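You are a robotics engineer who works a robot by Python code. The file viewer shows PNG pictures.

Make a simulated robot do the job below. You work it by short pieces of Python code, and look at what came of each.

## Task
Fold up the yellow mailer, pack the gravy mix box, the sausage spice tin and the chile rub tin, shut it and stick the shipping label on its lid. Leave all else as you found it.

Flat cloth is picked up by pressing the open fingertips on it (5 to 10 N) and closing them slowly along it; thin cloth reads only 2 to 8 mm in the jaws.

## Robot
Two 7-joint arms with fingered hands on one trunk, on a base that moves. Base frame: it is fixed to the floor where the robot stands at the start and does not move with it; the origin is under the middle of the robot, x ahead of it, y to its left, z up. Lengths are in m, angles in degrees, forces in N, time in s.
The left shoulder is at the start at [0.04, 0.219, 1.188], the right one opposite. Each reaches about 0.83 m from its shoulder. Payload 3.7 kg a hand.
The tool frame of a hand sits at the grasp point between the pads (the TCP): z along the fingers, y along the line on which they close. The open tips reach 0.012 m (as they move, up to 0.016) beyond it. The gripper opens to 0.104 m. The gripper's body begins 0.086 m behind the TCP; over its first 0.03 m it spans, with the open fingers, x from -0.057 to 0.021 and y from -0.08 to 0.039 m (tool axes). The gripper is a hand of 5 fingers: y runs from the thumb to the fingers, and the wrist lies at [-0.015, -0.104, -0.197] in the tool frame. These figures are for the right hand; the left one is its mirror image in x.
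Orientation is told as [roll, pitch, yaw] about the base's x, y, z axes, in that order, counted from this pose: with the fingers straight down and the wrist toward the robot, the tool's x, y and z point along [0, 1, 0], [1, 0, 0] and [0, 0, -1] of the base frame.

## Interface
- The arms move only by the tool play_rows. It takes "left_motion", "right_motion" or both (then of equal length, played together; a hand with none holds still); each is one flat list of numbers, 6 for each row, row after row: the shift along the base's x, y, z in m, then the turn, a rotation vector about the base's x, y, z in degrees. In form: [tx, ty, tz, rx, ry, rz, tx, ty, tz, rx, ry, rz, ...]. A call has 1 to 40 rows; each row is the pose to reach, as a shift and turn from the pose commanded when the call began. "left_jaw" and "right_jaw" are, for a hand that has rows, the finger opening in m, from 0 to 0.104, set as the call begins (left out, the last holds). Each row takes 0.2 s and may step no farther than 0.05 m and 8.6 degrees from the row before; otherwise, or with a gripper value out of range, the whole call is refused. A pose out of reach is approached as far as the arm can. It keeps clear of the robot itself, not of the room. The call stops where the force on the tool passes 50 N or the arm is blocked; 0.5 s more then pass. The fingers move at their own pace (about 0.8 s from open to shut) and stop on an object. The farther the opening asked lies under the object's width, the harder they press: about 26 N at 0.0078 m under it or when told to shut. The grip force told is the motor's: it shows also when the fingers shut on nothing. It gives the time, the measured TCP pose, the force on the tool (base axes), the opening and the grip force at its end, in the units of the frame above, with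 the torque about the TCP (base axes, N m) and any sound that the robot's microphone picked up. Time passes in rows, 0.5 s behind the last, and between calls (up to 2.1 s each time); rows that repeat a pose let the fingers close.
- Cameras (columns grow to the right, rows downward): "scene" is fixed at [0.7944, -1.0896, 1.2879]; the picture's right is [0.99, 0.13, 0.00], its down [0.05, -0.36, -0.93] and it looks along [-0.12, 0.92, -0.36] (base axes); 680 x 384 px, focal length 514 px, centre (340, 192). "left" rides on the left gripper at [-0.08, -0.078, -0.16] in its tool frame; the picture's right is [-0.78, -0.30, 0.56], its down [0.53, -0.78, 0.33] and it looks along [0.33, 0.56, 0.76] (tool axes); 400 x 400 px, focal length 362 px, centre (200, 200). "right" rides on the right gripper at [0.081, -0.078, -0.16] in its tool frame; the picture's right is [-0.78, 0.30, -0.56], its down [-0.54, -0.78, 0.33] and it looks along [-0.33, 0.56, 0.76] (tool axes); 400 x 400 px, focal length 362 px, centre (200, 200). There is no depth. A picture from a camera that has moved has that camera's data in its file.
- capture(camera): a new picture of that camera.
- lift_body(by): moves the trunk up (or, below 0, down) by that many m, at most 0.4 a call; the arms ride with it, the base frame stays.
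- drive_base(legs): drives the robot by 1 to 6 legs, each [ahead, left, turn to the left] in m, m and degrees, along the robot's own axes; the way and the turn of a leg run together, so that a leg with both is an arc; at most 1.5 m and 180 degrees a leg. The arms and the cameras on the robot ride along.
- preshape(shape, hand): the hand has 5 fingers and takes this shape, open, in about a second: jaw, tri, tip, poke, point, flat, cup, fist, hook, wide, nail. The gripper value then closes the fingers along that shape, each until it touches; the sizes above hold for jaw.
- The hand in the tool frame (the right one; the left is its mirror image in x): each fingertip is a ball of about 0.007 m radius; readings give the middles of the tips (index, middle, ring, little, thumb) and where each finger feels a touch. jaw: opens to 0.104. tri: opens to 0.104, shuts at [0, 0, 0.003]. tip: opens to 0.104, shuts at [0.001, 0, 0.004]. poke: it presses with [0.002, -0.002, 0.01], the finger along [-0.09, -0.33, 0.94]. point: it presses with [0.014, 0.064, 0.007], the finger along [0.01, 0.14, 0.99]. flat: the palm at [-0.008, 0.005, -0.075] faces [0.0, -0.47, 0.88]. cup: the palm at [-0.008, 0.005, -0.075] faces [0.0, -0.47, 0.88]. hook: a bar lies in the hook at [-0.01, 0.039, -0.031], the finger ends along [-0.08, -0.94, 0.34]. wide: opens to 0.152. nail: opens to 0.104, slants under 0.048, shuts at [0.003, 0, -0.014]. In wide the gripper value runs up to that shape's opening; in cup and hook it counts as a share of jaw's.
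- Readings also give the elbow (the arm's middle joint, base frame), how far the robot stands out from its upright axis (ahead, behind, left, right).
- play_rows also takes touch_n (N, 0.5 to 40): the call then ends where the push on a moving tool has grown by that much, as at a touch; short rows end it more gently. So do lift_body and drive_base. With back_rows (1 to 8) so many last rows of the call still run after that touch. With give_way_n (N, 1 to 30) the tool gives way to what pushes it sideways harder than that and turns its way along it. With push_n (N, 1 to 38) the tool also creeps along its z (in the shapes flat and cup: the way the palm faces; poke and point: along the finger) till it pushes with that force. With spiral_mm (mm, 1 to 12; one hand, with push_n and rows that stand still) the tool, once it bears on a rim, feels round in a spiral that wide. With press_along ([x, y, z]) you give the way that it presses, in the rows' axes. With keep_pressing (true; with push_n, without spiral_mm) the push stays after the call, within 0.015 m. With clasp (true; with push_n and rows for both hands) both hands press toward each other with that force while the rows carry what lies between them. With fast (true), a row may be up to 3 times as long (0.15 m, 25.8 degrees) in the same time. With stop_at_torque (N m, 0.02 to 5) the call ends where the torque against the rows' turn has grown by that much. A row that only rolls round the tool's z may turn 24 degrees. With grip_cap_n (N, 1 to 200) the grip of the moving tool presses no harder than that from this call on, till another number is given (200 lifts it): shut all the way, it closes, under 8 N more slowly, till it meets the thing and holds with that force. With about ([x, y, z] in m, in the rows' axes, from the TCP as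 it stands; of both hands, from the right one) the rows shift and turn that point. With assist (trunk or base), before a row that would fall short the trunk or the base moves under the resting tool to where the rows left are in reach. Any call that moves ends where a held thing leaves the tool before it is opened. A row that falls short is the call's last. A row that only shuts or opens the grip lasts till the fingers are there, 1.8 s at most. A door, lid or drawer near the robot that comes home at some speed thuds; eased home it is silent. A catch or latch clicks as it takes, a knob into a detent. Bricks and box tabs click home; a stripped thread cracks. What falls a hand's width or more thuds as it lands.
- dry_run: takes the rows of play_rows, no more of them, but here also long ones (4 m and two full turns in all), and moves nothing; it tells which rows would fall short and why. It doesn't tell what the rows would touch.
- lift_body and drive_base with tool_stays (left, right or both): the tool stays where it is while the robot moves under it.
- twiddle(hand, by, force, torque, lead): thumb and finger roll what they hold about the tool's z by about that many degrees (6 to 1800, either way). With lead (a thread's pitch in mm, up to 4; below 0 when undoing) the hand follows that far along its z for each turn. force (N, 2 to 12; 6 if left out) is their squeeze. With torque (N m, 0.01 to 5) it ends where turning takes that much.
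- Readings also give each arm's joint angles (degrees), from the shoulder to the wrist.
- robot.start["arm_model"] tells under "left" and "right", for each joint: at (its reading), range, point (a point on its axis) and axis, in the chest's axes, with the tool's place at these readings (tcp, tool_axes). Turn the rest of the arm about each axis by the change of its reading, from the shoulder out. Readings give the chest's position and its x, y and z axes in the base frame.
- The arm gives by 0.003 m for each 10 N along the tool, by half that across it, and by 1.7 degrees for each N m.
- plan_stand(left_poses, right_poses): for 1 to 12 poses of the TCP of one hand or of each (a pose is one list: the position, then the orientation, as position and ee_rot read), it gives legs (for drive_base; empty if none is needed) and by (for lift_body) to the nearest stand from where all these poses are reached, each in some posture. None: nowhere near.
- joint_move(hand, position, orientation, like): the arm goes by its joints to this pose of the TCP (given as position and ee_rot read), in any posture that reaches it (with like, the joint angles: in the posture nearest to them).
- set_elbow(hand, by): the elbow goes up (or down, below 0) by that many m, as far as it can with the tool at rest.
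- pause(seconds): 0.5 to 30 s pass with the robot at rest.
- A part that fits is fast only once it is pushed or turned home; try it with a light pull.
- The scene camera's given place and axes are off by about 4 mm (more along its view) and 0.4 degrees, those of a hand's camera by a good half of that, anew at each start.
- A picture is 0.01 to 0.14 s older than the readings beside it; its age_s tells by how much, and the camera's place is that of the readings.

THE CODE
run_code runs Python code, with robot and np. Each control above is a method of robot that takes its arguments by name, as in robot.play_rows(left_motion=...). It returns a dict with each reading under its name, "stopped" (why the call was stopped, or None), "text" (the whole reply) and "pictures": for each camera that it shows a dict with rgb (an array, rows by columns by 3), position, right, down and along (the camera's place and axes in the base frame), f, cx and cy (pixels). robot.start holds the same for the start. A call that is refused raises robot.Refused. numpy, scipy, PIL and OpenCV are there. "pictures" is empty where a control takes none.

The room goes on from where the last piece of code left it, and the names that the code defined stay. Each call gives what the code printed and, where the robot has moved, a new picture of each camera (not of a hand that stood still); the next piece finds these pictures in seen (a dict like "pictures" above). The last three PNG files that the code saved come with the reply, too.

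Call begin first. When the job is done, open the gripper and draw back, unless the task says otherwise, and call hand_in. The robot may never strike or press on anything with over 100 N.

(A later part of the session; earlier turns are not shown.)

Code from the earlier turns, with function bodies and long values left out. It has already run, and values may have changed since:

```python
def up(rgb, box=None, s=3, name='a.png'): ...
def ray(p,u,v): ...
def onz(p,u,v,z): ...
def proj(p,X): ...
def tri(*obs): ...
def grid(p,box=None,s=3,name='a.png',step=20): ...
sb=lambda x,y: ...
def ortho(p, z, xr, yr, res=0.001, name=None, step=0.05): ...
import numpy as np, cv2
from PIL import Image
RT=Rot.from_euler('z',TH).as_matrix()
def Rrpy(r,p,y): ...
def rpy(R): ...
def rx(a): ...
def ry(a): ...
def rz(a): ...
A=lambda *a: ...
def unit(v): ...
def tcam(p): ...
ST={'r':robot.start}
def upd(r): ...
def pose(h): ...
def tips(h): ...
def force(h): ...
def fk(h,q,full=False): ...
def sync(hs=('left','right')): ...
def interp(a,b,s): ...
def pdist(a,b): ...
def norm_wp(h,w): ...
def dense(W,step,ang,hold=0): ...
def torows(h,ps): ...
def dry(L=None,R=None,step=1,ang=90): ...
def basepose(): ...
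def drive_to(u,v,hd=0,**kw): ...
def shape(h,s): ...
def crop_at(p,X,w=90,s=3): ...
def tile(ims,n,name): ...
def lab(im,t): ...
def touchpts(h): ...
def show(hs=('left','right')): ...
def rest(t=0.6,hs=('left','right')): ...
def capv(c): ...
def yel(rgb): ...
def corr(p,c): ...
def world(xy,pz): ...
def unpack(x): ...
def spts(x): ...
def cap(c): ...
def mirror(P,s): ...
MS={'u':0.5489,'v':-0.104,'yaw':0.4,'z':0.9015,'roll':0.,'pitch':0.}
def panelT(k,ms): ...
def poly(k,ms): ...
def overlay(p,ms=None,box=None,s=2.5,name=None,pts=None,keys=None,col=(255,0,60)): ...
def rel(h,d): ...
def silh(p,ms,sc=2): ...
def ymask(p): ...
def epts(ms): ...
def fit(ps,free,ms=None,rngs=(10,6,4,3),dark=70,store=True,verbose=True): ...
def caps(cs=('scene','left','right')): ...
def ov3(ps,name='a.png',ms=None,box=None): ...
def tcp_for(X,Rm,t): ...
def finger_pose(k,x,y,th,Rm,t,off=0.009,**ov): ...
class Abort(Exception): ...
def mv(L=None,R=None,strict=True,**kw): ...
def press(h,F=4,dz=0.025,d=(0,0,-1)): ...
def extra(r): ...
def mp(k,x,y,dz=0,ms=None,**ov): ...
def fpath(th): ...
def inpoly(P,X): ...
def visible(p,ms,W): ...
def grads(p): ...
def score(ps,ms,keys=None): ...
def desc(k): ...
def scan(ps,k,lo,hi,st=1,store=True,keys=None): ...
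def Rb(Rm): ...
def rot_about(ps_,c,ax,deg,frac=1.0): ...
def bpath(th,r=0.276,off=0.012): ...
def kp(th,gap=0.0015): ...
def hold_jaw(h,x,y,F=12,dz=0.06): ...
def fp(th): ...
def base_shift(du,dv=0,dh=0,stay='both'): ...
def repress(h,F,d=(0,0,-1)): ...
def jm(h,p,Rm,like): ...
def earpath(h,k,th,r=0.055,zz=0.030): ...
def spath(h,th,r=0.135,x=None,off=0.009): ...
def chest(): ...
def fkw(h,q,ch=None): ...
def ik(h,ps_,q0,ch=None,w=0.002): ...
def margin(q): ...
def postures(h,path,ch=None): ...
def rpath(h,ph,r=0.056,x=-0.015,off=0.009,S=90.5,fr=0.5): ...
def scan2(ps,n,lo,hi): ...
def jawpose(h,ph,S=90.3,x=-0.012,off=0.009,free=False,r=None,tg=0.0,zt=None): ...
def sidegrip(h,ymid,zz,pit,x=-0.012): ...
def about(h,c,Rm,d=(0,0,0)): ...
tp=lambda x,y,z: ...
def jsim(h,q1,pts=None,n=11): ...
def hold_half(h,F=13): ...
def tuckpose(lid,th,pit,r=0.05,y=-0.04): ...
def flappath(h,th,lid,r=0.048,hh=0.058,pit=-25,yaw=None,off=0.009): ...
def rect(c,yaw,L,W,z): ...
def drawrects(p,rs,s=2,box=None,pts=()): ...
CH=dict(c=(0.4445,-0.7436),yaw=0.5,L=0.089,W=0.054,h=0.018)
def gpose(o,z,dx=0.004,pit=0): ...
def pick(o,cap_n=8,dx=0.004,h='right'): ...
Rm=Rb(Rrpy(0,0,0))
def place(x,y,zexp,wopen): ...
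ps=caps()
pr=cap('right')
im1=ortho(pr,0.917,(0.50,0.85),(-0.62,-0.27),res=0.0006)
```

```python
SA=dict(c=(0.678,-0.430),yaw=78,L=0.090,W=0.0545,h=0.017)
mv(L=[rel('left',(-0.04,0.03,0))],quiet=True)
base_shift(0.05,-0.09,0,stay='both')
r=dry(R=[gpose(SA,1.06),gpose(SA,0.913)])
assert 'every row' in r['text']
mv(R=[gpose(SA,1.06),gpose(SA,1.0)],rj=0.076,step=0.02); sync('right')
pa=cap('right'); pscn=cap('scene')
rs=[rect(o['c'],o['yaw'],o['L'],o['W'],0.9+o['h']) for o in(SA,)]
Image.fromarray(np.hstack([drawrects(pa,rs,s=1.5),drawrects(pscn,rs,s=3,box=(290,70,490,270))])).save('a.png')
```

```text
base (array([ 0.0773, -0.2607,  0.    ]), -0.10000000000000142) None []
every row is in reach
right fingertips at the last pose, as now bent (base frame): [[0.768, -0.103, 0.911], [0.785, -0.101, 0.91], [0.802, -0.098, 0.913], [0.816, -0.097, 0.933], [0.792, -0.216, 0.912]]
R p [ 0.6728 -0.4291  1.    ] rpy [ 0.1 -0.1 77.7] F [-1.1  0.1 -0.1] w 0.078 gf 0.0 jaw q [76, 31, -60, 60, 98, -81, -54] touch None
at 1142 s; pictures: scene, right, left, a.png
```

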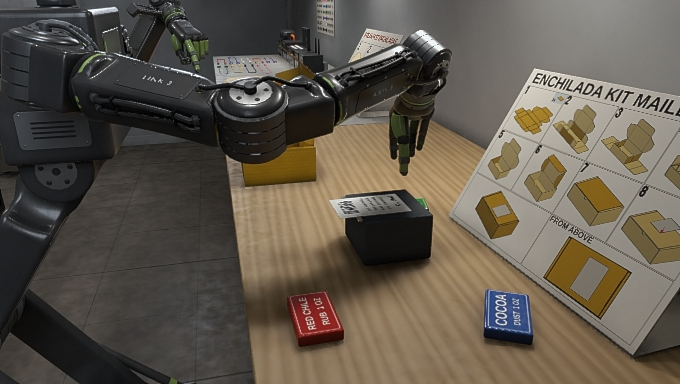

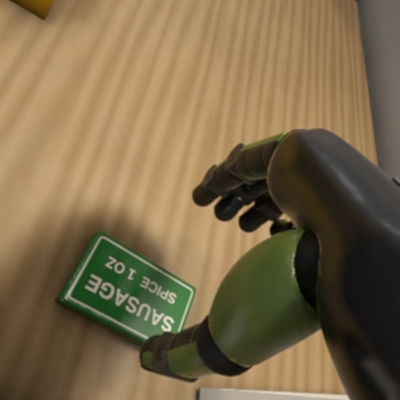

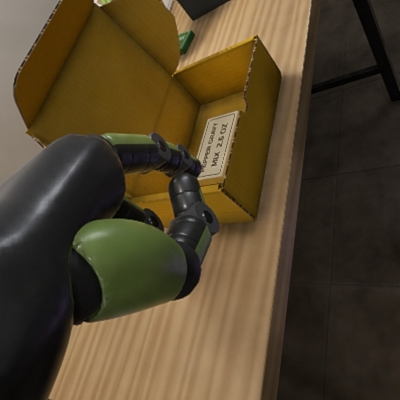

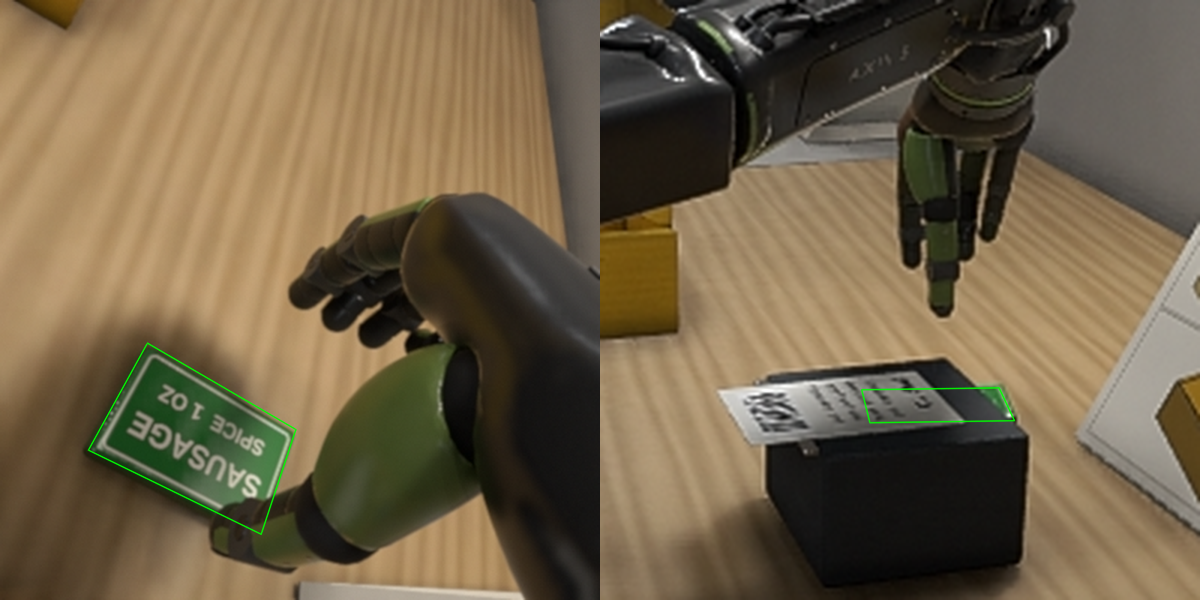

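```python
mv(R=[gpose(SA,0.95)],step=0.012); sync('right'); print(RT.T@A(ST['r']['right_elbow']))
r=mv(R=[gpose(SA,0.913)],step=0.004,touch_n=2.0); sync('right'); print(RT.T@A(ST['r']['right_elbow']))
pa=cap('right'); pscn=cap('scene')
Image.fromarray(np.hstack([drawrects(pa,rs,s=1.5),drawrects(pscn,rs,s=3,box=(290,70,490,270))])).save('a.png')
```

```text
R p [ 0.6759 -0.4294  0.9518] rpy [-0.1  0.1 78.1] F [-0.3  0.1  0.1] w 0.078 gf 0.0 jaw q [72, 31, -60, 59, 96, -78, -57] touch None
[ 0.3883 -0.6267  1.1131]
R p [ 0.6726 -0.4291  0.9117] rpy [-0.1  0.1 78.1] F [-0.8 -0.   0.8] w 0.078 gf 0.1 jaw q [68, 30, -60, 58, 95, -74, -60] touch None
[ 0.387  -0.6264  1.0981]
at 1146 s; pictures: scene, right, a.png
```

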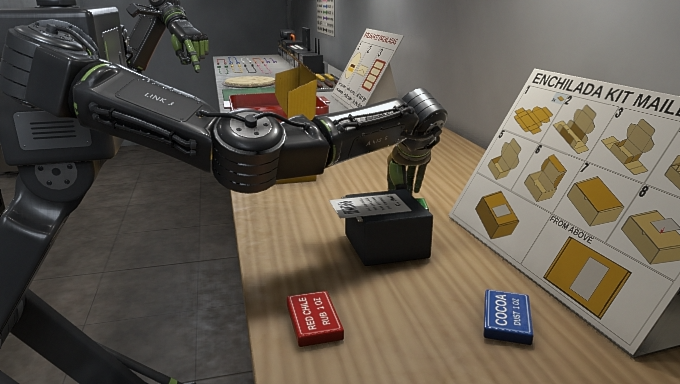

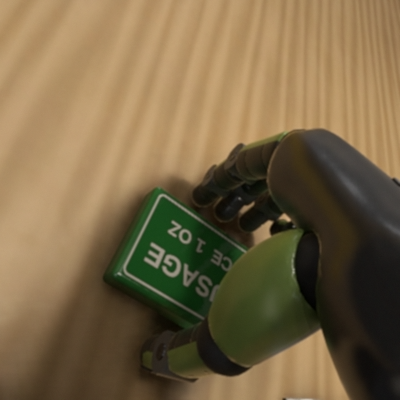

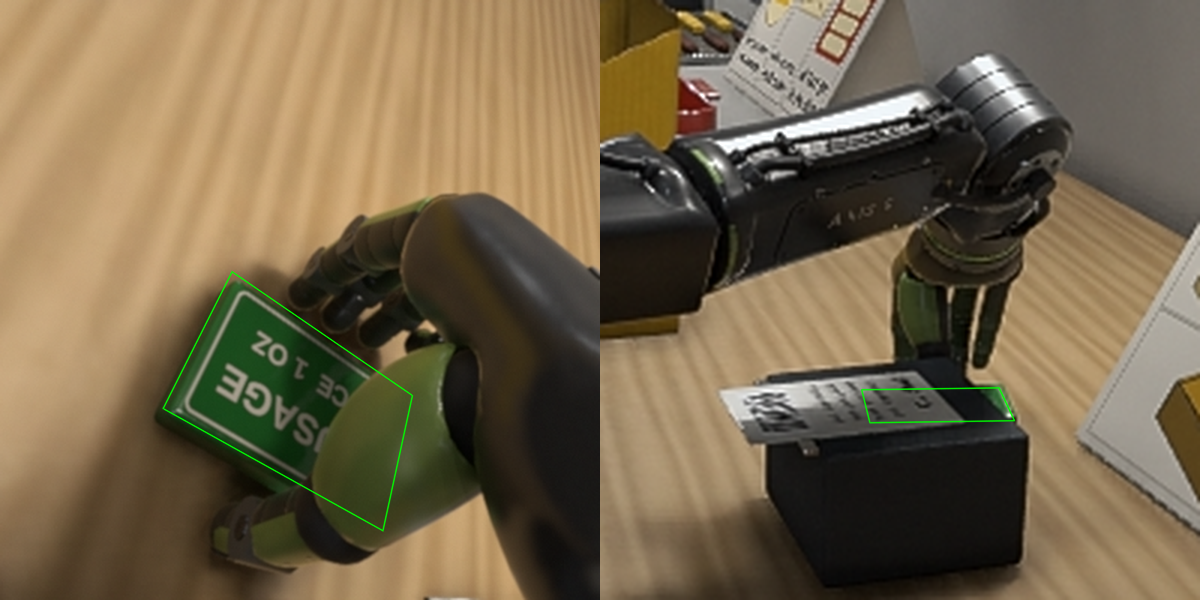

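```python
mv(R=[rel('right',(0,0,0.001))],rj=0.04,hold=6,grip_cap_n=7)
w=ST['r']['right_gripper_width']; assert 0.045<w<0.06,w
mv(R=[rel('right',(0,0,0.03))],step=0.006,hold=1)
mv(R=[rel('right',(0,0.01,0.11)),(A(0.55,-0.40,1.06),Rrpy(0,0,45))],step=0.015)
base_shift(-0.13,0.10,0,stay='both')
mv(R=[(A(0.42,-0.36,1.05),Rrpy(0,0,10))],step=0.02)
ps=caps(); fit(ps,['u','v','yaw'],dark=0,rngs=(6,4,3))
Rm=Rb(Rrpy(0,0,0))
mv(R=[(mp('base',-0.06,-0.12,0.135),Rm),mp('base',-0.045,0.0,0.125)],step=0.015)
ps=caps(); fit(ps,['u','v','yaw'],dark=0,rngs=(4,3)); ov3(ps,box=(180,20,480,200))
```

```text
R p [ 0.672  -0.4301  0.913 ] rpy [-0.1  0.1 78.1] F [-0.1  0.1  0.1] w 0.0498 gf 7.3 jaw q [68, 30, -60, 58, 95, -74, -60] touch [[0.6716, -0.4031, 0.9083], [0.6873, -0.4074, 0.9093], [0.7045, -0.4107, 0.9126], None, [0.6657, -0.4597, 0.9096]]
R p [ 0.6706 -0.4294  0.9437] rpy [-0.1  0.1 78.1] F [0.6 1.  0. ] w 0.0498 gf 7.1 jaw q [70, 31, -59, 60, 95, -77, -57] touch [[0.6697, -0.4031, 0.9395], [0.6869, -0.4072, 0.9397], [0.7035, -0.4109, 0.9434], None, [0.6648, -0.4599, 0.9406]]
R p [ 0.5485 -0.4013  1.0622] rpy [-0.1 -0.3 45.2] F [-0.4  1.2 -0.9] w 0.0501 gf 6.8 jaw q [77, 51, -61, 113, 80, -74, 14] touch [[0.5624, -0.3785, 1.0589], [0.5742, -0.3913, 1.0586], [0.5859, -0.4042, 1.0618], None, [0.5276, -0.4222, 1.0591]]
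base (array([-0.0487, -0.162 ,  0.    ]), 0.1999999999999993) None []
R p [ 0.4236 -0.3573  1.0544] rpy [-0.1 -0.2  9.9] F [-0.2 -0.  -0.9] w 0.0494 gf 6.9 jaw q [76, 55, -60, 121, 62, -86, 50] touch [[0.4481, -0.3455, 1.0504], [0.4507, -0.363, 1.0503], [0.4535, -0.3803, 1.0539], None, [0.3943, -0.3624, 1.0507]]
fit {'u': 0.4759, 'v': -0.1002, 'yaw': -1.1} n [268, 157, 42] med 0.55
R p [ 0.4322 -0.0973  1.0279] rpy [-0.2 -0.1 -1.3] F [1.  0.4 0.2] w 0.0492 gf 6.7 jaw q [87, 7, -80, 98, 50, -99, 86] touch [[0.4585, -0.0913, 1.0234], [0.4565, -0.1089, 1.0242], [0.4559, -0.1244, 1.028], None, [0.4004, -0.0967, 1.0249]]
fit {'u': 0.4755, 'v': -0.0991, 'yaw': -0.7} n [366, 136, 54] med 0.58
at 1164 s; pictures: scene, right, a.png
```

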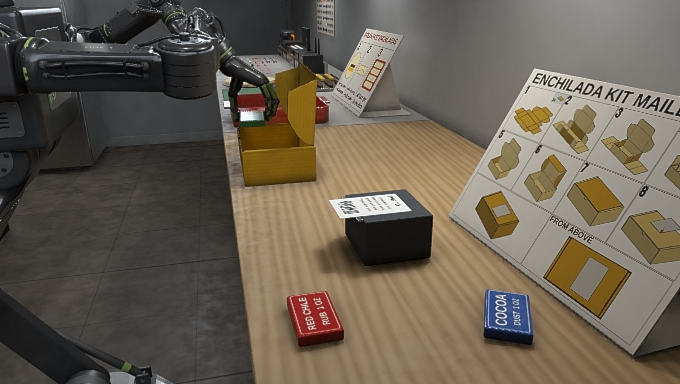

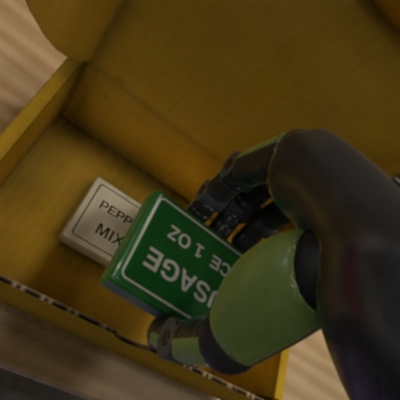

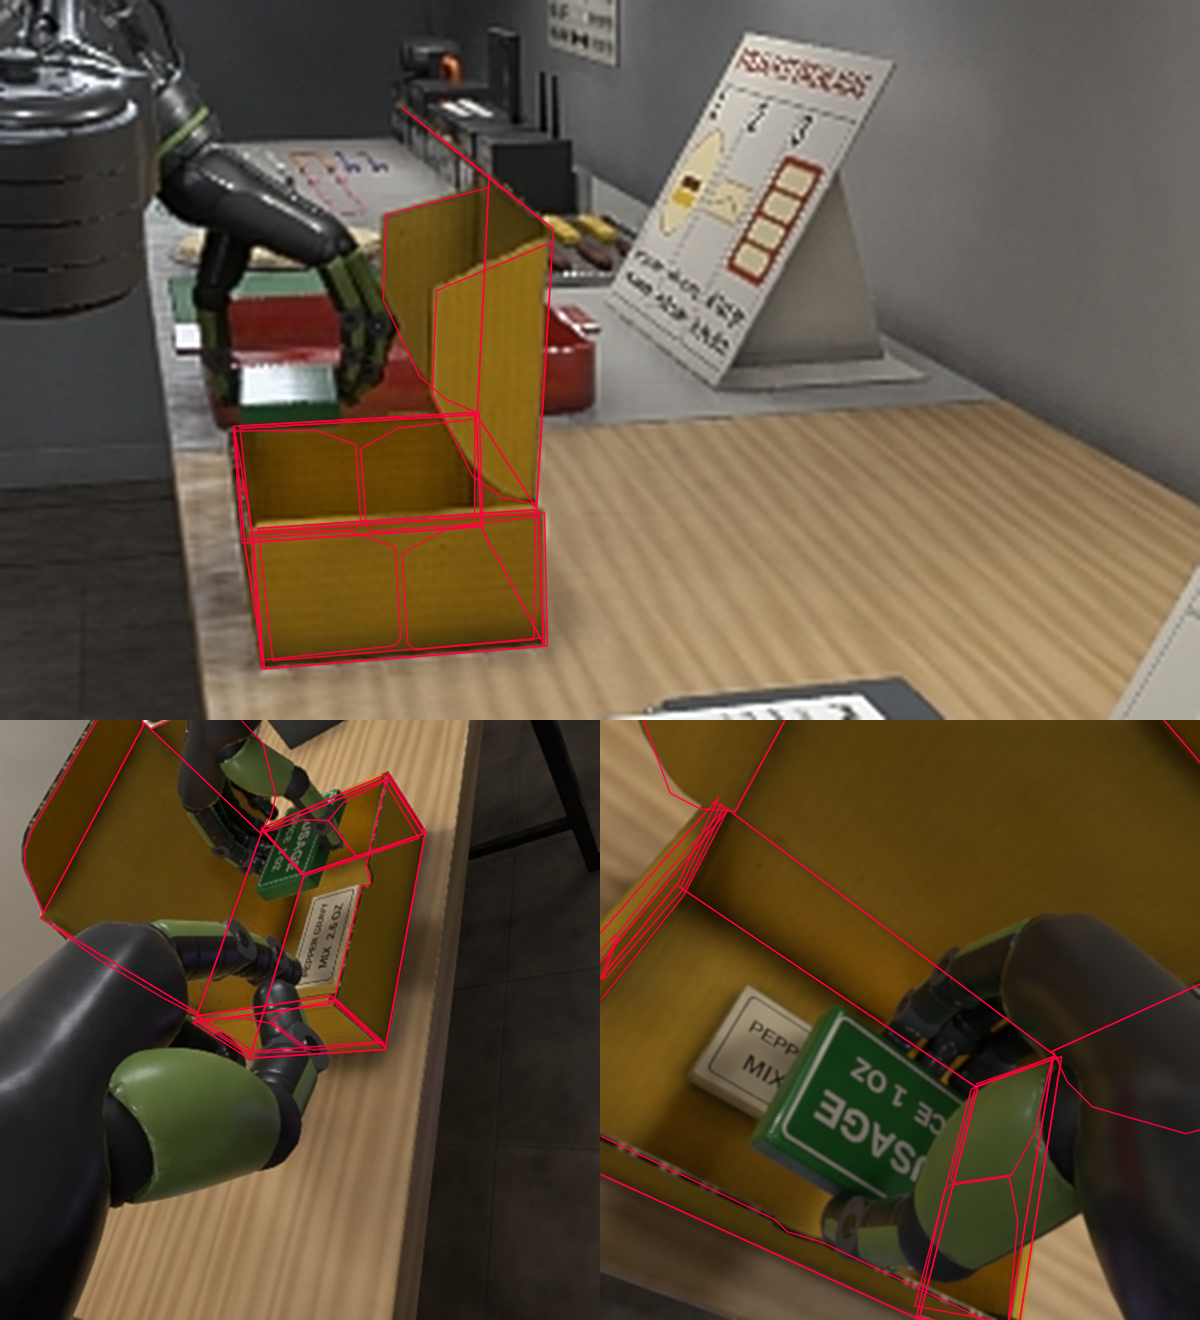

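```python
place(0.007,0.004,0.0135+0.016,0.068)
ps=caps(); ov3(ps,box=(180,20,480,200))
```

```text
R p [ 0.4833 -0.0971  0.9424] rpy [ 0.   0.  -0.8] F [-1.1 -0.9 -0.8] w 0.0497 gf 6.7 jaw q [80, 7, -86, 86, 43, -86, 81] touch [[0.5089, -0.0916, 0.9389], [0.5075, -0.108, 0.9376], [0.5076, -0.1244, 0.9427], None, [0.4526, -0.0974, 0.9392]]
R p [ 0.4821 -0.0949  0.9304] rpy [-0.   0.1 -0.8] F [-0.5 -0.8  1.1] w 0.0493 gf 7.1 jaw q [79, 6, -88, 86, 42, -84, 82] touch [[0.5074, -0.0897, 0.9268], [0.507, -0.1059, 0.9273], [0.5054, -0.1238, 0.9309], None, [0.4509, -0.0941, 0.9273]]
stopped in row 8 (right hand): the force on the tool changed by as much as was asked; the commanded pose now lies on the row's line, as far along as the tool got
R p [ 0.4826 -0.0944  0.9317] rpy [-0.   0.1 -0.8] F [-0.   0.2 -0.5] w 0.0689 gf 0.1 jaw q [79, 6, -88, 86, 42, -84, 82] touch None
R p [ 0.426  -0.1071  1.032 ] rpy [ 0.   0.  -0.8] F [-0.8 -0.   0.2] w 0.0692 gf 0.1 jaw q [86, 9, -80, 101, 51, -99, 86] touch None
at 1174 s; pictures: scene, right, a.png
```

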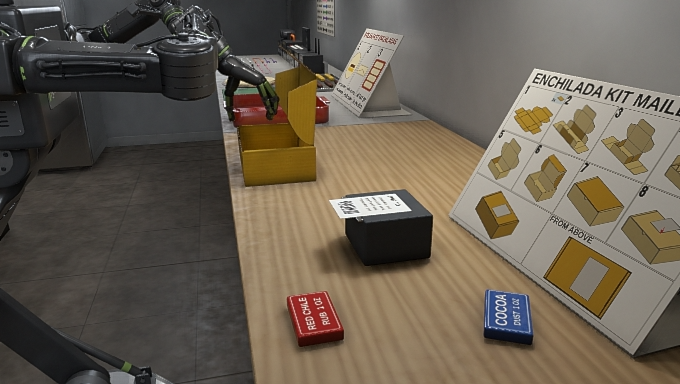

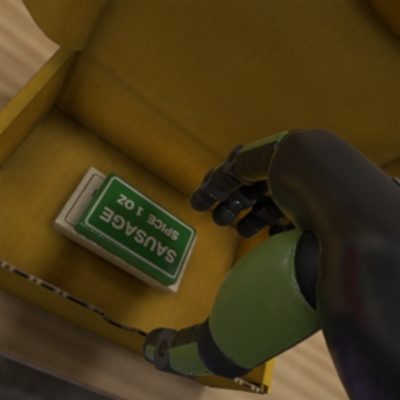

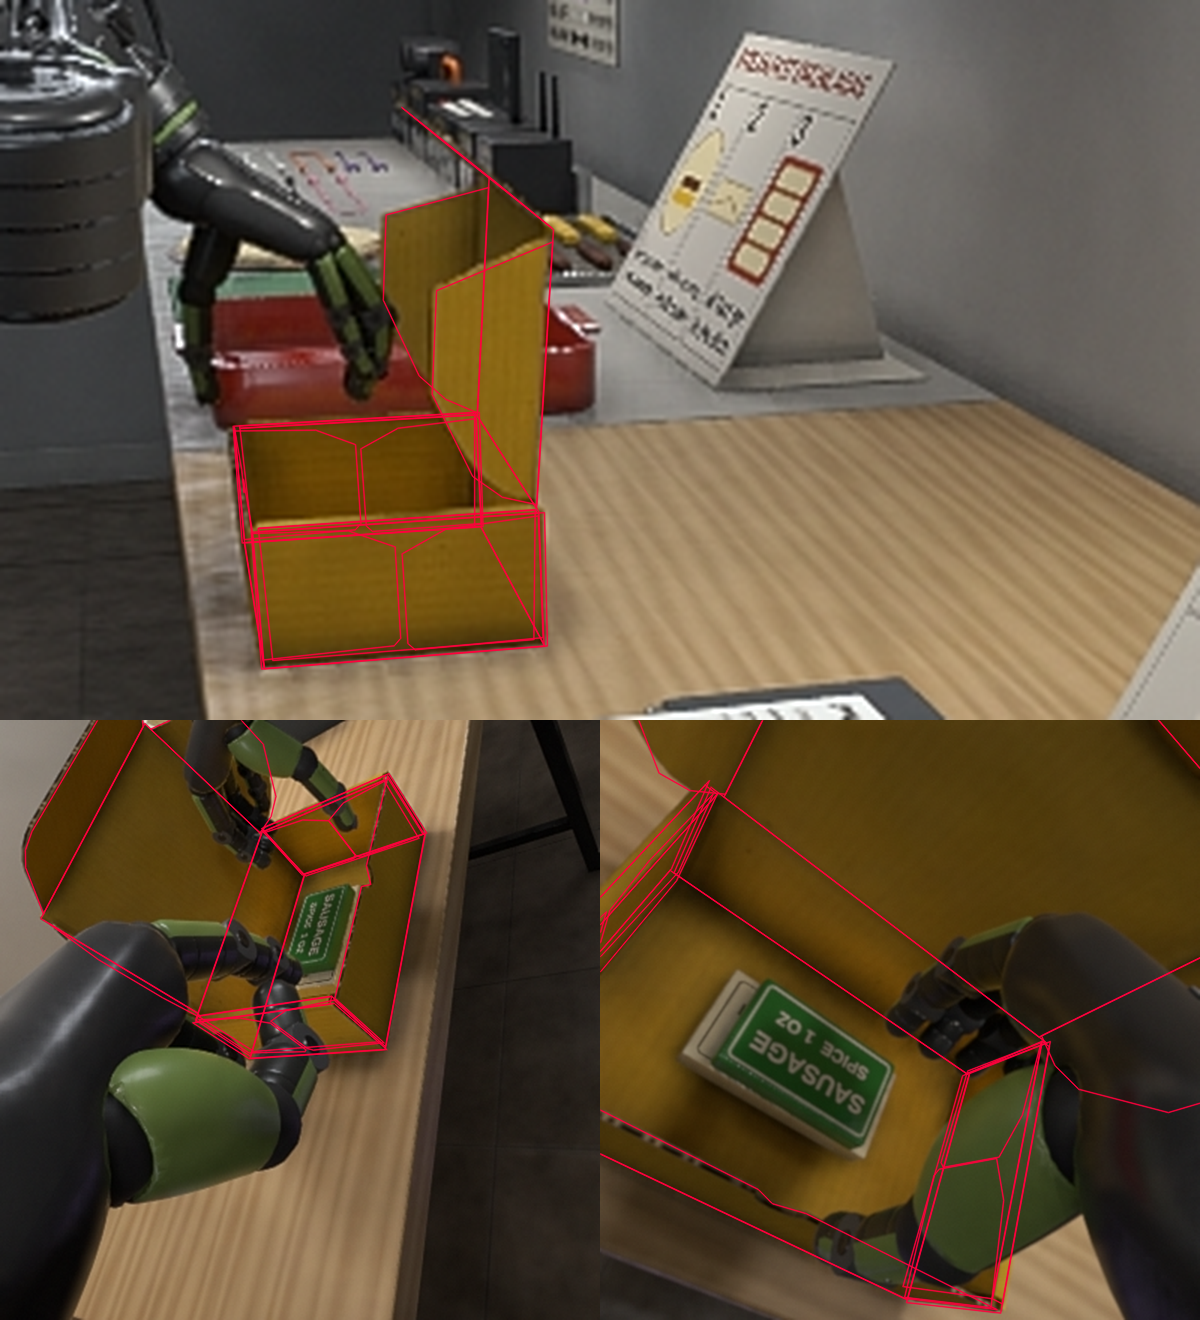

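```python
mv(R=[A(0.40,-0.15,1.05),A(0.41,-0.36,1.06)],L=[rel('left',(-0.03,0.03,0))]*2,step=0.02,quiet=True)
drive_to(-0.09,-0.47,0)
CH['h']=0.0165
mv(R=[gpose(CH,1.04),gpose(CH,0.99)],rj=0.076,step=0.02); sync('right')
pa=cap('right'); pscn=cap('scene')
rs=[rect(o['c'],o['yaw'],o['L'],o['W'],0.9+o['h']) for o in(CH,)]
Image.fromarray(np.hstack([drawrects(pa,rs,s=1.5),drawrects(pscn,rs,s=3,box=(230,184,430,384))])).save('a.png')
```

```text
base (array([-0.0937, -0.4673,  0.    ]), 0.0) None []
R p [ 0.4461 -0.7388  0.989 ] rpy [-0.  -0.1  0.8] F [-0.6  0.1 -0.8] w 0.077 gf 0.0 jaw q [75, 59, -73, 106, 57, -70, 48] touch None
at 1182 s; pictures: scene, right, left, a.png
```

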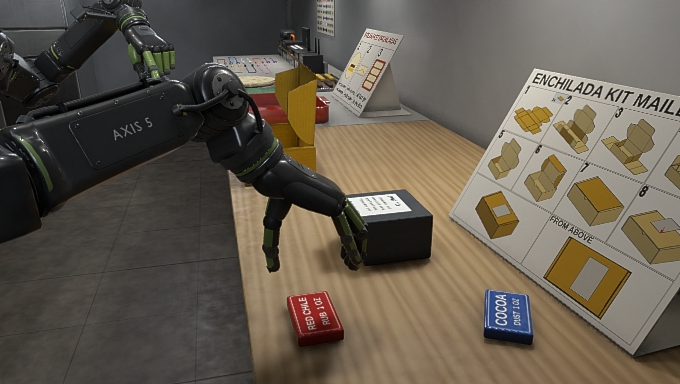

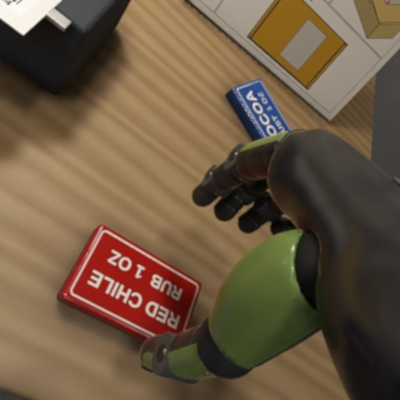

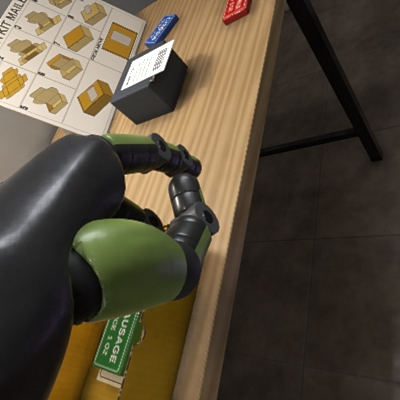

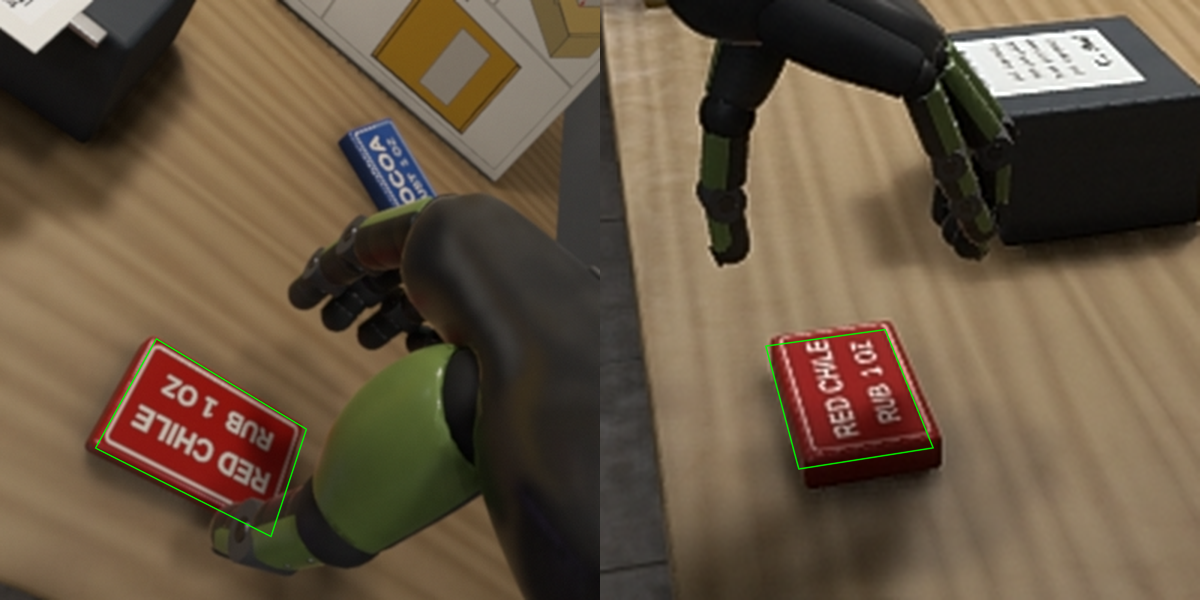

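```python
mv(R=[gpose(CH,0.935)],step=0.012,quiet=True); sync('right')
r=mv(R=[gpose(CH,0.913)],step=0.004,touch_n=2.0); sync('right')
pa=cap('right'); q=proj(pa,A(CH['c'][0],CH['c'][1]+0.036,0.9165)).astype(int); col=np.median(np.asarray(pa['rgb'])[q[1]-8:q[1]+8,q[0]-8:q[0]+8].reshape(-1,3),0); print(q,col)
Image.fromarray(drawrects(pa,rs,s=1.5)).save('a.png')
assert col[0]>1.8*col[1]
mv(R=[rel('right',(0,0,0.0005))],rj=0.04,hold=6,grip_cap_n=7)
w=ST['r']['right_gripper_width']; assert 0.045<w<0.06,w
mv(R=[rel('right',(0,0,0.03))],step=0.006,hold=1)
mv(R=[rel('right',(-0.02,0.03,0.10))],step=0.015)
```

```text
R p [ 0.4433 -0.7376  0.9117] rpy [-0.2  0.2  0.3] F [-0.3  0.6 -0.5] w 0.077 gf 0.3 jaw q [67, 58, -77, 104, 48, -62, 53] touch None
[156 232] [150.  22.  15.]
R p [ 0.4434 -0.7376  0.9118] rpy [-0.2  0.2  0.3] F [ 0.2 -0.1  0.3] w 0.0507 gf 6.9 jaw q [67, 58, -77, 104, 48, -62, 53] touch [[0.4701, -0.7315, 0.9076], [0.4704, -0.7482, 0.9079], [0.4689, -0.7648, 0.9116], None, [0.4142, -0.7381, 0.9088]]
R p [ 0.4423 -0.7382  0.9425] rpy [-0.2  0.2  0.4] F [-0.1  0.7 -1.2] w 0.0507 gf 7.0 jaw q [70, 59, -75, 106, 51, -65, 52] touch [[0.4695, -0.7317, 0.9379], [0.4701, -0.7496, 0.9385], [0.4687, -0.7647, 0.9431], None, [0.413, -0.7391, 0.9393]]
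R p [ 0.4238 -0.7067  1.0435] rpy [-0.2  0.2  0.4] F [ 0.2 -0.8  0. ] w 0.0508 gf 6.9 jaw q [80, 57, -70, 112, 60, -80, 53] touch [[0.451, -0.7003, 1.0392], [0.4508, -0.7175, 1.0394], [0.4504, -0.7335, 1.0438], None, [0.3949, -0.7075, 1.0405]]
at 1192 s; pictures: scene, right, a.png
```

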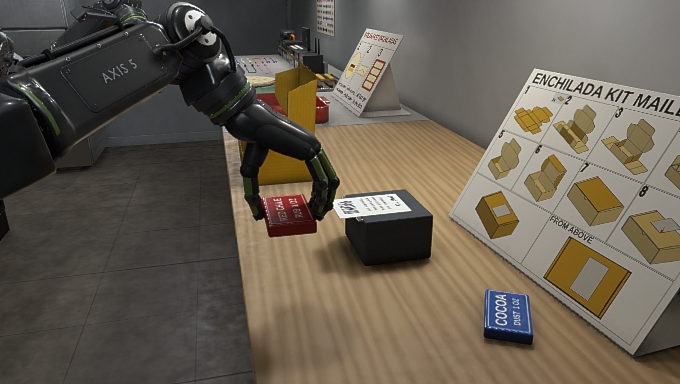

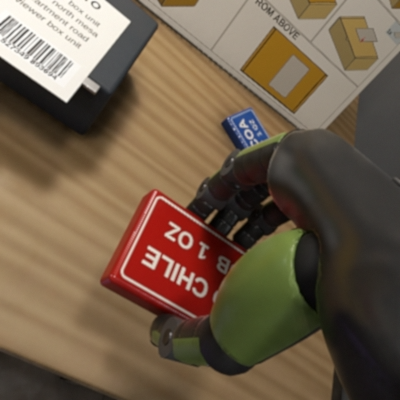

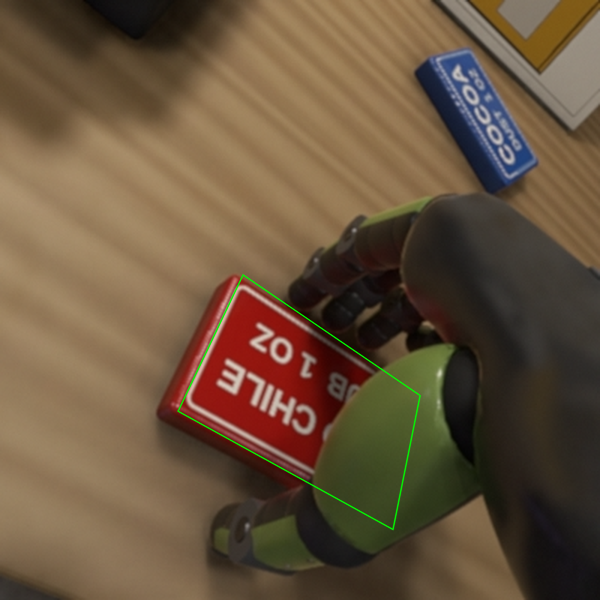

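```python
mv(R=[rel('right',(-0.03,0.02,0.005))],quiet=True)
drive_to(-0.05,-0.16,0); show('right')
ps=caps(); fit(ps,['u','v','yaw'],dark=0,rngs=(6,4,3))
Rm=Rb(Rrpy(0,0,0))
mv(R=[(mp('base',-0.06,-0.12,0.135),Rm),mp('base',-0.045,0.0,0.125)],step=0.015)
p1=caps(); fit(p1,['u','v','yaw'],dark=0,rngs=(4,3))
assert abs(MS['u']-0.4755)<0.004 and abs(MS['v']+0.099)<0.005
place(0.007,0.003,0.0135+0.016+0.015,0.068)
ps=caps(); ov3(ps,box=(180,20,480,200))
```

```text
base (array([-0.0491, -0.1635,  0.    ]), -0.20000000000000284) None []
R p [ 0.4392 -0.3826  1.0474] rpy [0.1 0.1 0. ] F [-0.5  1.2 -0.8] w 0.0504 gf 6.2 jaw q [80, 57, -70, 119, 59, -83, 59] touch [[0.4671, -0.3764, 1.0431], [0.465, -0.3934, 1.0436], [0.4655, -0.41, 1.0476], None, [0.4097, -0.382, 1.0447]]
fit {'u': 0.4749, 'v': -0.096, 'yaw': -0.7} n [328, 178, 0] med 0.35
R p [ 0.429  -0.0975  1.0263] rpy [-0.1  0.1 -0.6] F [ 0.  -0.2 -1.8] w 0.0502 gf 6.5 jaw q [83, 7, -79, 99, 47, -100, 85] touch [[0.4564, -0.0913, 1.0224], [0.4552, -0.1081, 1.0224], [0.4541, -0.1247, 1.0264], None, [0.4004, -0.0969, 1.0221]]
fit {'u': 0.4759, 'v': -0.0972, 'yaw': -0.7} n [363, 149, 68] med 0.5
R p [ 0.4847 -0.0944  0.9581] rpy [-0.   0.1 -0.6] F [0.4 0.1 0.3] w 0.0498 gf 7.2 jaw q [77, 5, -83, 86, 41, -87, 79] touch [[0.5121, -0.088, 0.9534], [0.5101, -0.1046, 0.9543], [0.5103, -0.1209, 0.9586], None, [0.4559, -0.094, 0.9552]]
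R p [ 0.4816 -0.093   0.9466] rpy [-0.   0.1 -0.6] F [-1.6 -1.1  0.8] w 0.0502 gf 7.0 jaw q [77, 5, -84, 86, 40, -86, 80] touch [[0.5087, -0.0865, 0.9422], [0.507, -0.1041, 0.9425], [0.5072, -0.12, 0.9454], None, [0.4525, -0.0926, 0.9443]]
stopped in row 8 (right hand): the force on the tool changed by as much as was asked; the commanded pose now lies on the row's line, as far along as the tool got
R p [ 0.4814 -0.0939  0.9485] rpy [-0.   0.1 -0.6] F [0.1 0.1 0. ] w 0.0719 gf 0.0 jaw q [77, 5, -84, 86, 40, -86, 80] touch None
R p [ 0.4277 -0.1041  1.0311] rpy [ 0.   0.  -0.6] F [ 0.7 -0.1 -0.1] w 0.0719 gf 0.2 jaw q [83, 8, -78, 101, 47, -100, 84] touch None
at 1210 s; pictures: scene, right, left, a.png
```

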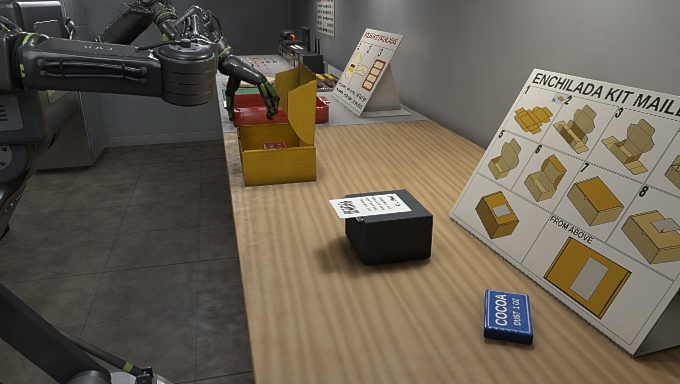

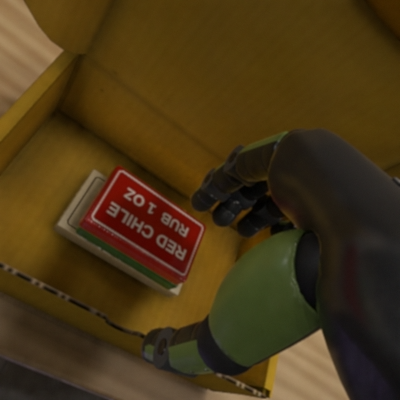

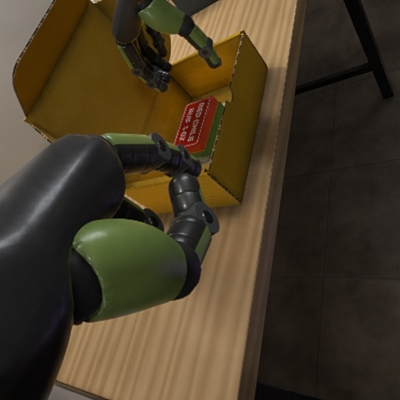

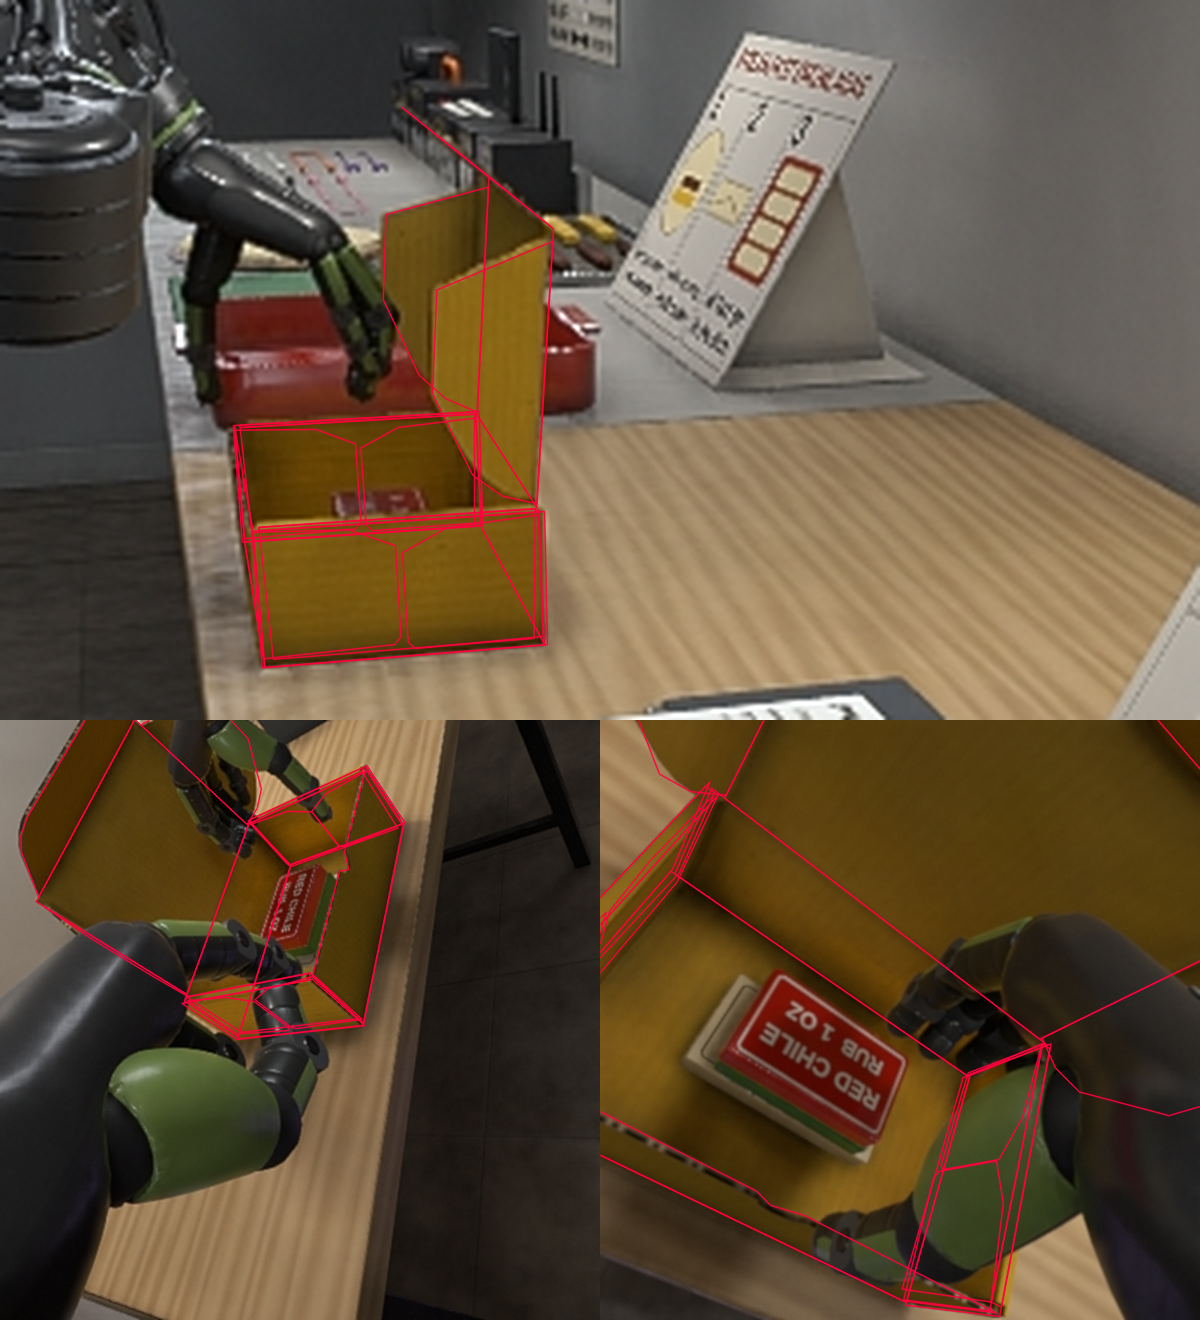

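```python
mv(R=[A(0.40,-0.16,1.06),(A(0.39,-0.30,1.09),Rrpy(0,-12,50)),(A(0.41,-0.38,1.09),Rrpy(0,-25,80))],L=[(A(0.34,0.17,1.10),Rrpy(0,-15,-65))]*2+[(A(0.41,0.18,1.09),Rrpy(0,-25,-80))],step=0.02,grip_cap_n=200)
shape('right','point')
base_shift(0.07,0.06,0,stay='both')
ps=caps(); fit(ps,['u','v','yaw','lid','B'],dark=0,rngs=(5,4,3))
def pin(h,th,lid,r=0.034,hh=0.103): return flappath(h,th,lid,r=r,hh=hh,pit=-32,yaw=86,off=0.0086)
l0=MS['lid']
for h in('left','right'):
    PP=[pin(h,40,l0),pin(h,97,l0),pin(h,97,25),pin(h,97,52)]; postures(h,PP)
WL=[(pin('left',45,l0)[0]+A(-0.01,0.05,0.0),pin('left',45,l0)[1]),pin('left',45,l0)]
WR=[(pin('right',45,l0)[0]+A(-0.01,-0.05,0.0),pin('right',45,l0)[1]),pin('right',45,l0)]
r=dry(L=WL+[pin('left',97,a) for a in(l0,25,52)],R=WR+[pin('right',97,a) for a in(l0,25,52)])
assert 'every row' in r['text']
mv(L=WL,R=WR,step=0.015)
ps=caps(); fit(ps,['u','v','yaw','lid','B','dL','dR'],dark=0,rngs=(5,4,3)); ov3(ps,box=(180,20,480,200))
```

```text
L p [0.4091 0.178  1.0898] rpy [ -0.1 -25.2 -80.1] F [ 0.2 -0.4 -0.1] w 0.0 gf 0.0 point q [-56, 109, 48, 78, 165, -76, -90] touch None
R p [ 0.4115 -0.3798  1.091 ] rpy [  0.2 -25.5  79.8] F [ 0.6 -0.1 -0.4] w 0.0719 gf 0.0 jaw q [65, 65, -52, 96, 132, -68, -58] touch None
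right point []
base (array([ 0.0217, -0.103 ,  0.    ]), -0.20000000000000284) None []
fit {'u': 0.4745, 'v': -0.0967, 'yaw': -0.4, 'lid': -4.3, 'B': 89.9} n [356, 223, 202] med 0.49
[  50.   23.    0.   68.   91. -105.  -63.] -> [  26.   22.    6.   95.   93. -102.  -59.] margin 10 True elbow [0.3  0.24 1.03] [0.21 0.24 0.95]
[ 54.  37. -23.  68. 112. -91. -66.] -> [ 29.  44. -17.  95. 113. -79. -64.] margin 24 True elbow [0.28 0.3  1.06] [0.19 0.33 1.01]
[ 52.  32. -14.  68. 104. -96. -64.] -> [ 26.  36.  -7.  95. 105. -88. -61.] margin 19 True elbow [0.29 0.28 1.05] [0.2  0.3  0.98]
[ 60.  44. -41.  68. 125. -83. -71.] -> [ 38.  56. -38.  95. 128. -66. -72.] margin 32 True elbow [0.27 0.33 1.1 ] [0.19 0.37 1.07]
[ 67.  49. -56.  68. -44.  77. 105.] -> [ 50.  62. -56.  95. -42.  60. 102.] margin 38 True elbow [0.27 0.34 1.12] [0.2  0.39 1.1 ]
[ 52.  34. -17.  68. 107. -94. -65.] -> [ 27.  39. -11.  95. 108. -84. -62.] margin 21 True elbow [0.29 0.29 1.05] [0.19 0.31 0.99]
[ 59.  44. -39.  68. -56.  83. 110.] -> [ 37.  56. -36.  95. -53.  67. 109.] margin 32 True elbow [0.28 0.33 1.09] [0.19 0.37 1.06]
[  50.   25.   -2.   68.   93. -104.  -63.] -> [  26.   25.    4.   95.   95. -100.  -59.] margin 11 True elbow [0.3  0.25 1.03] [0.21 0.25 0.95]
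[  49.   22.   -1.   70.   91. -104.  -62.] -> [  26.   22.    5.   97.   92. -100.  -57.] margin 11 True elbow [ 0.3  -0.44  1.03] [ 0.21 -0.44  0.95]
[ 53.  36. -24.  70. 111. -89. -65.] -> [ 29.  43. -19.  97. 112. -77. -62.] margin 26 True elbow [ 0.28 -0.5   1.06] [ 0.19 -0.54  1.01]
[ 51.  31. -14.  70. 103. -94. -63.] -> [ 26.  35.  -8.  97. 104. -86. -59.] margin 21 True elbow [ 0.28 -0.48  1.04] [ 0.19 -0.5   0.98]
[ 59.  44. -41.  70. 125. -80. -69.] -> [ 39.  55. -39.  97. 126. -64. -70.] margin 35 True elbow [ 0.27 -0.53  1.09] [ 0.19 -0.58  1.06]
[ 66.  48. -56.  71. -45.  75. 106.] -> [ 50.  61. -57.  97. -43.  58. 104.] margin 40 True elbow [ 0.27 -0.55  1.12] [ 0.2  -0.59  1.1 ]
[ 52.  34. -19.  70. 107. -91. -64.] -> [ 27.  39. -13.  97. 108. -81. -61.] margin 24 True elbow [ 0.28 -0.49  1.05] [ 0.19 -0.52  0.99]
[ 58.  43. -40.  70. -57.  81. 111.] -> [ 38.  54. -37.  97. -55.  65. 111.] margin 34 True elbow [ 0.27 -0.53  1.09] [ 0.19 -0.57  1.06]
[  50.   24.   -3.   70.   93. -102.  -62.] -> [ 26.  23.   3.  97.  94. -98. -58.] margin 13 True elbow [ 0.29 -0.45  1.03] [ 0.2  -0.45  0.95]
left hand would fall short: row 1, 2, 3, 4, 5 (row 1: joint 1, 5 at its end (1 is at the shoulder); short by 0.077 m and 5.0 degrees; another posture of the arm reaches the last pose; with assist the robot looks for a place from which the rows are in reach)
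left fingertips at the last pose, as now bent (base frame): [[0.414, 0.176, 1.016], [0.398, 0.267, 1.027], [0.409, 0.278, 1.031], [0.419, 0.285, 1.034], [0.392, 0.212, 1.022]]
right fingertips at the last pose, as now bent (base frame): [[0.497, -0.036, 1.016], [0.545, -0.114, 1.027], [0.561, -0.115, 1.03], [0.573, -0.113, 1.034], [0.505, -0.077, 1.021]]
Traceback (most recent call last):
  File "code144", line 12, in <module>
    assert 'every row' in r['text']
           ^^^^^^^^^^^^^^^^^^^^^^^^
AssertionError
at 1219 s; pictures: scene, right, left
```

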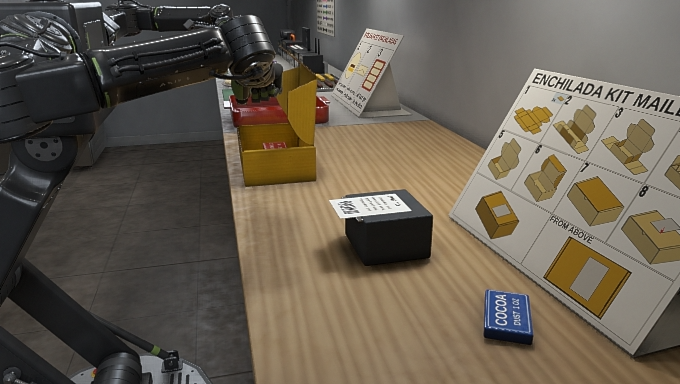

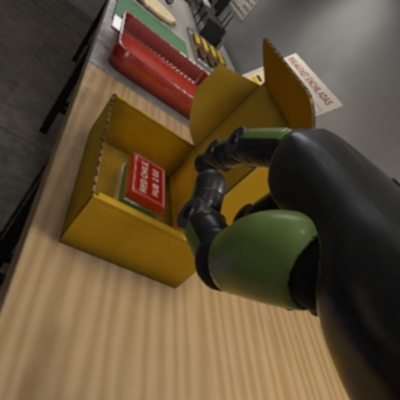

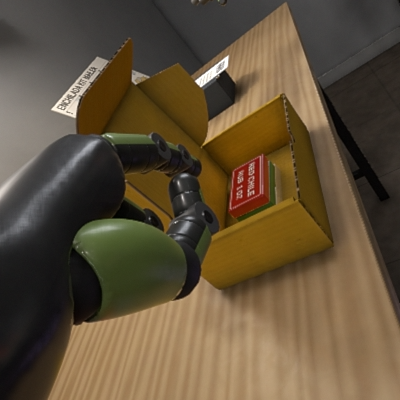

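```python
show('left')
pt=(A(0.36,0.22,1.12),Rrpy(0,-22,-72))
q,e=ik('left',pt,[30,50,-15,100,113,-80,-55]); print(q.round(),e); jsim('left',q)
```

```text
L p [0.4098 0.178  1.0899] rpy [ -0. -25. -80.] F [0.3 0.7 0.2] w 0.0 gf 0.0 point q [-46, 96, 47, 104, 153, -65, -76] touch None
[ 13.  58.  28. 111. 119. -98. -38.] 0.0011337896540927312
0.0 tcp [0.407 0.18  1.091] tips max u 0.438 mid [0.412 0.211 1.14 ] elbow [0.11 0.43 1.22]
0.1 tcp [0.396 0.194 1.1  ] tips max u 0.426 mid [0.4   0.225 1.149] elbow [0.09 0.43 1.21]
0.2 tcp [0.386 0.206 1.107] tips max u 0.415 mid [0.389 0.237 1.156] elbow [0.08 0.43 1.2 ]
0.3 tcp [0.377 0.216 1.111] tips max u 0.405 mid [0.38  0.246 1.16 ] elbow [0.07 0.43 1.18]
0.4 tcp [0.369 0.223 1.114] tips max u 0.396 mid [0.371 0.253 1.163] elbow [0.06 0.43 1.16]
0.5 tcp [0.362 0.228 1.115] tips max u 0.39 mid [0.364 0.258 1.165] elbow [0.06 0.43 1.14]
0.6 tcp [0.358 0.23  1.116] tips max u 0.385 mid [0.36  0.261 1.165] elbow [0.07 0.42 1.12]
0.7 tcp [0.356 0.231 1.116] tips max u 0.382 mid [0.357 0.261 1.166] elbow [0.07 0.42 1.1 ]
0.8 tcp [0.355 0.229 1.116] tips max u 0.381 mid [0.356 0.259 1.166] elbow [0.08 0.41 1.08]
0.9 tcp [0.357 0.225 1.117] tips max u 0.383 mid [0.358 0.255 1.168] elbow [0.1  0.4  1.07]
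1.0 tcp [0.36 0.22 1.12] tips max u 0.386 mid [0.361 0.25  1.17 ] elbow [0.12 0.39 1.05]
at 1219 s; pictures: none, as the robot has not moved
```

```python
jm('left',pt[0],pt[1],[20,54,5,108,116,-88,-45])
r=dry(L=WL+[pin('left',97,a) for a in(l0,25,52)],R=WR+[pin('right',97,a) for a in(l0,25,52)])
assert 'every row' in r['text']
mv(L=WL,R=WR,step=0.015)
ps=caps(); fit(ps,['u','v','yaw','lid','B','dL','dR'],dark=0,rngs=(5,4,3)); ov3(ps,box=(180,20,480,200))
```

```text
L p [0.3596 0.2201 1.1193] rpy [  0.1 -22.2 -71.9] F [ 0.6 -0.4  0.1] w 0.0 gf 0.1 point q [-15, 75, 40, 111, 132, -81, -50] touch None
None []
every row is in reach
left fingertips at the last pose, as now bent (base frame): [[0.415, 0.179, 1.016], [0.399, 0.27, 1.028], [0.41, 0.28, 1.032], [0.42, 0.287, 1.035], [0.393, 0.214, 1.022]]
right fingertips at the last pose, as now bent (base frame): [[0.497, -0.036, 1.016], [0.545, -0.114, 1.027], [0.561, -0.115, 1.03], [0.573, -0.113, 1.034], [0.505, -0.077, 1.021]]
L p [0.5535 0.0983 1.0498] rpy [ -0.  -31.8 -86.8] F [-0.4 -1.6 -0.3] w 0.0 gf 0.2 point q [53, 39, -24, 70, 113, -90, -66] touch None
R p [ 0.552  -0.2931  1.0504] rpy [  0.3 -32.5  85.5] F [ 0.5 -0.6 -1. ] w 0.096 gf 0.1 point q [64, 48, -53, 73, 134, -75, -72] touch None
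fit {'u': 0.4749, 'v': -0.0987, 'yaw': -0.5, 'lid': -3.4, 'B': 89.3, 'dL': 60.2, 'dR': 69.3} n [262, 130, 120] med 0.47
at 1226 s; pictures: scene, right, left, a.png
```

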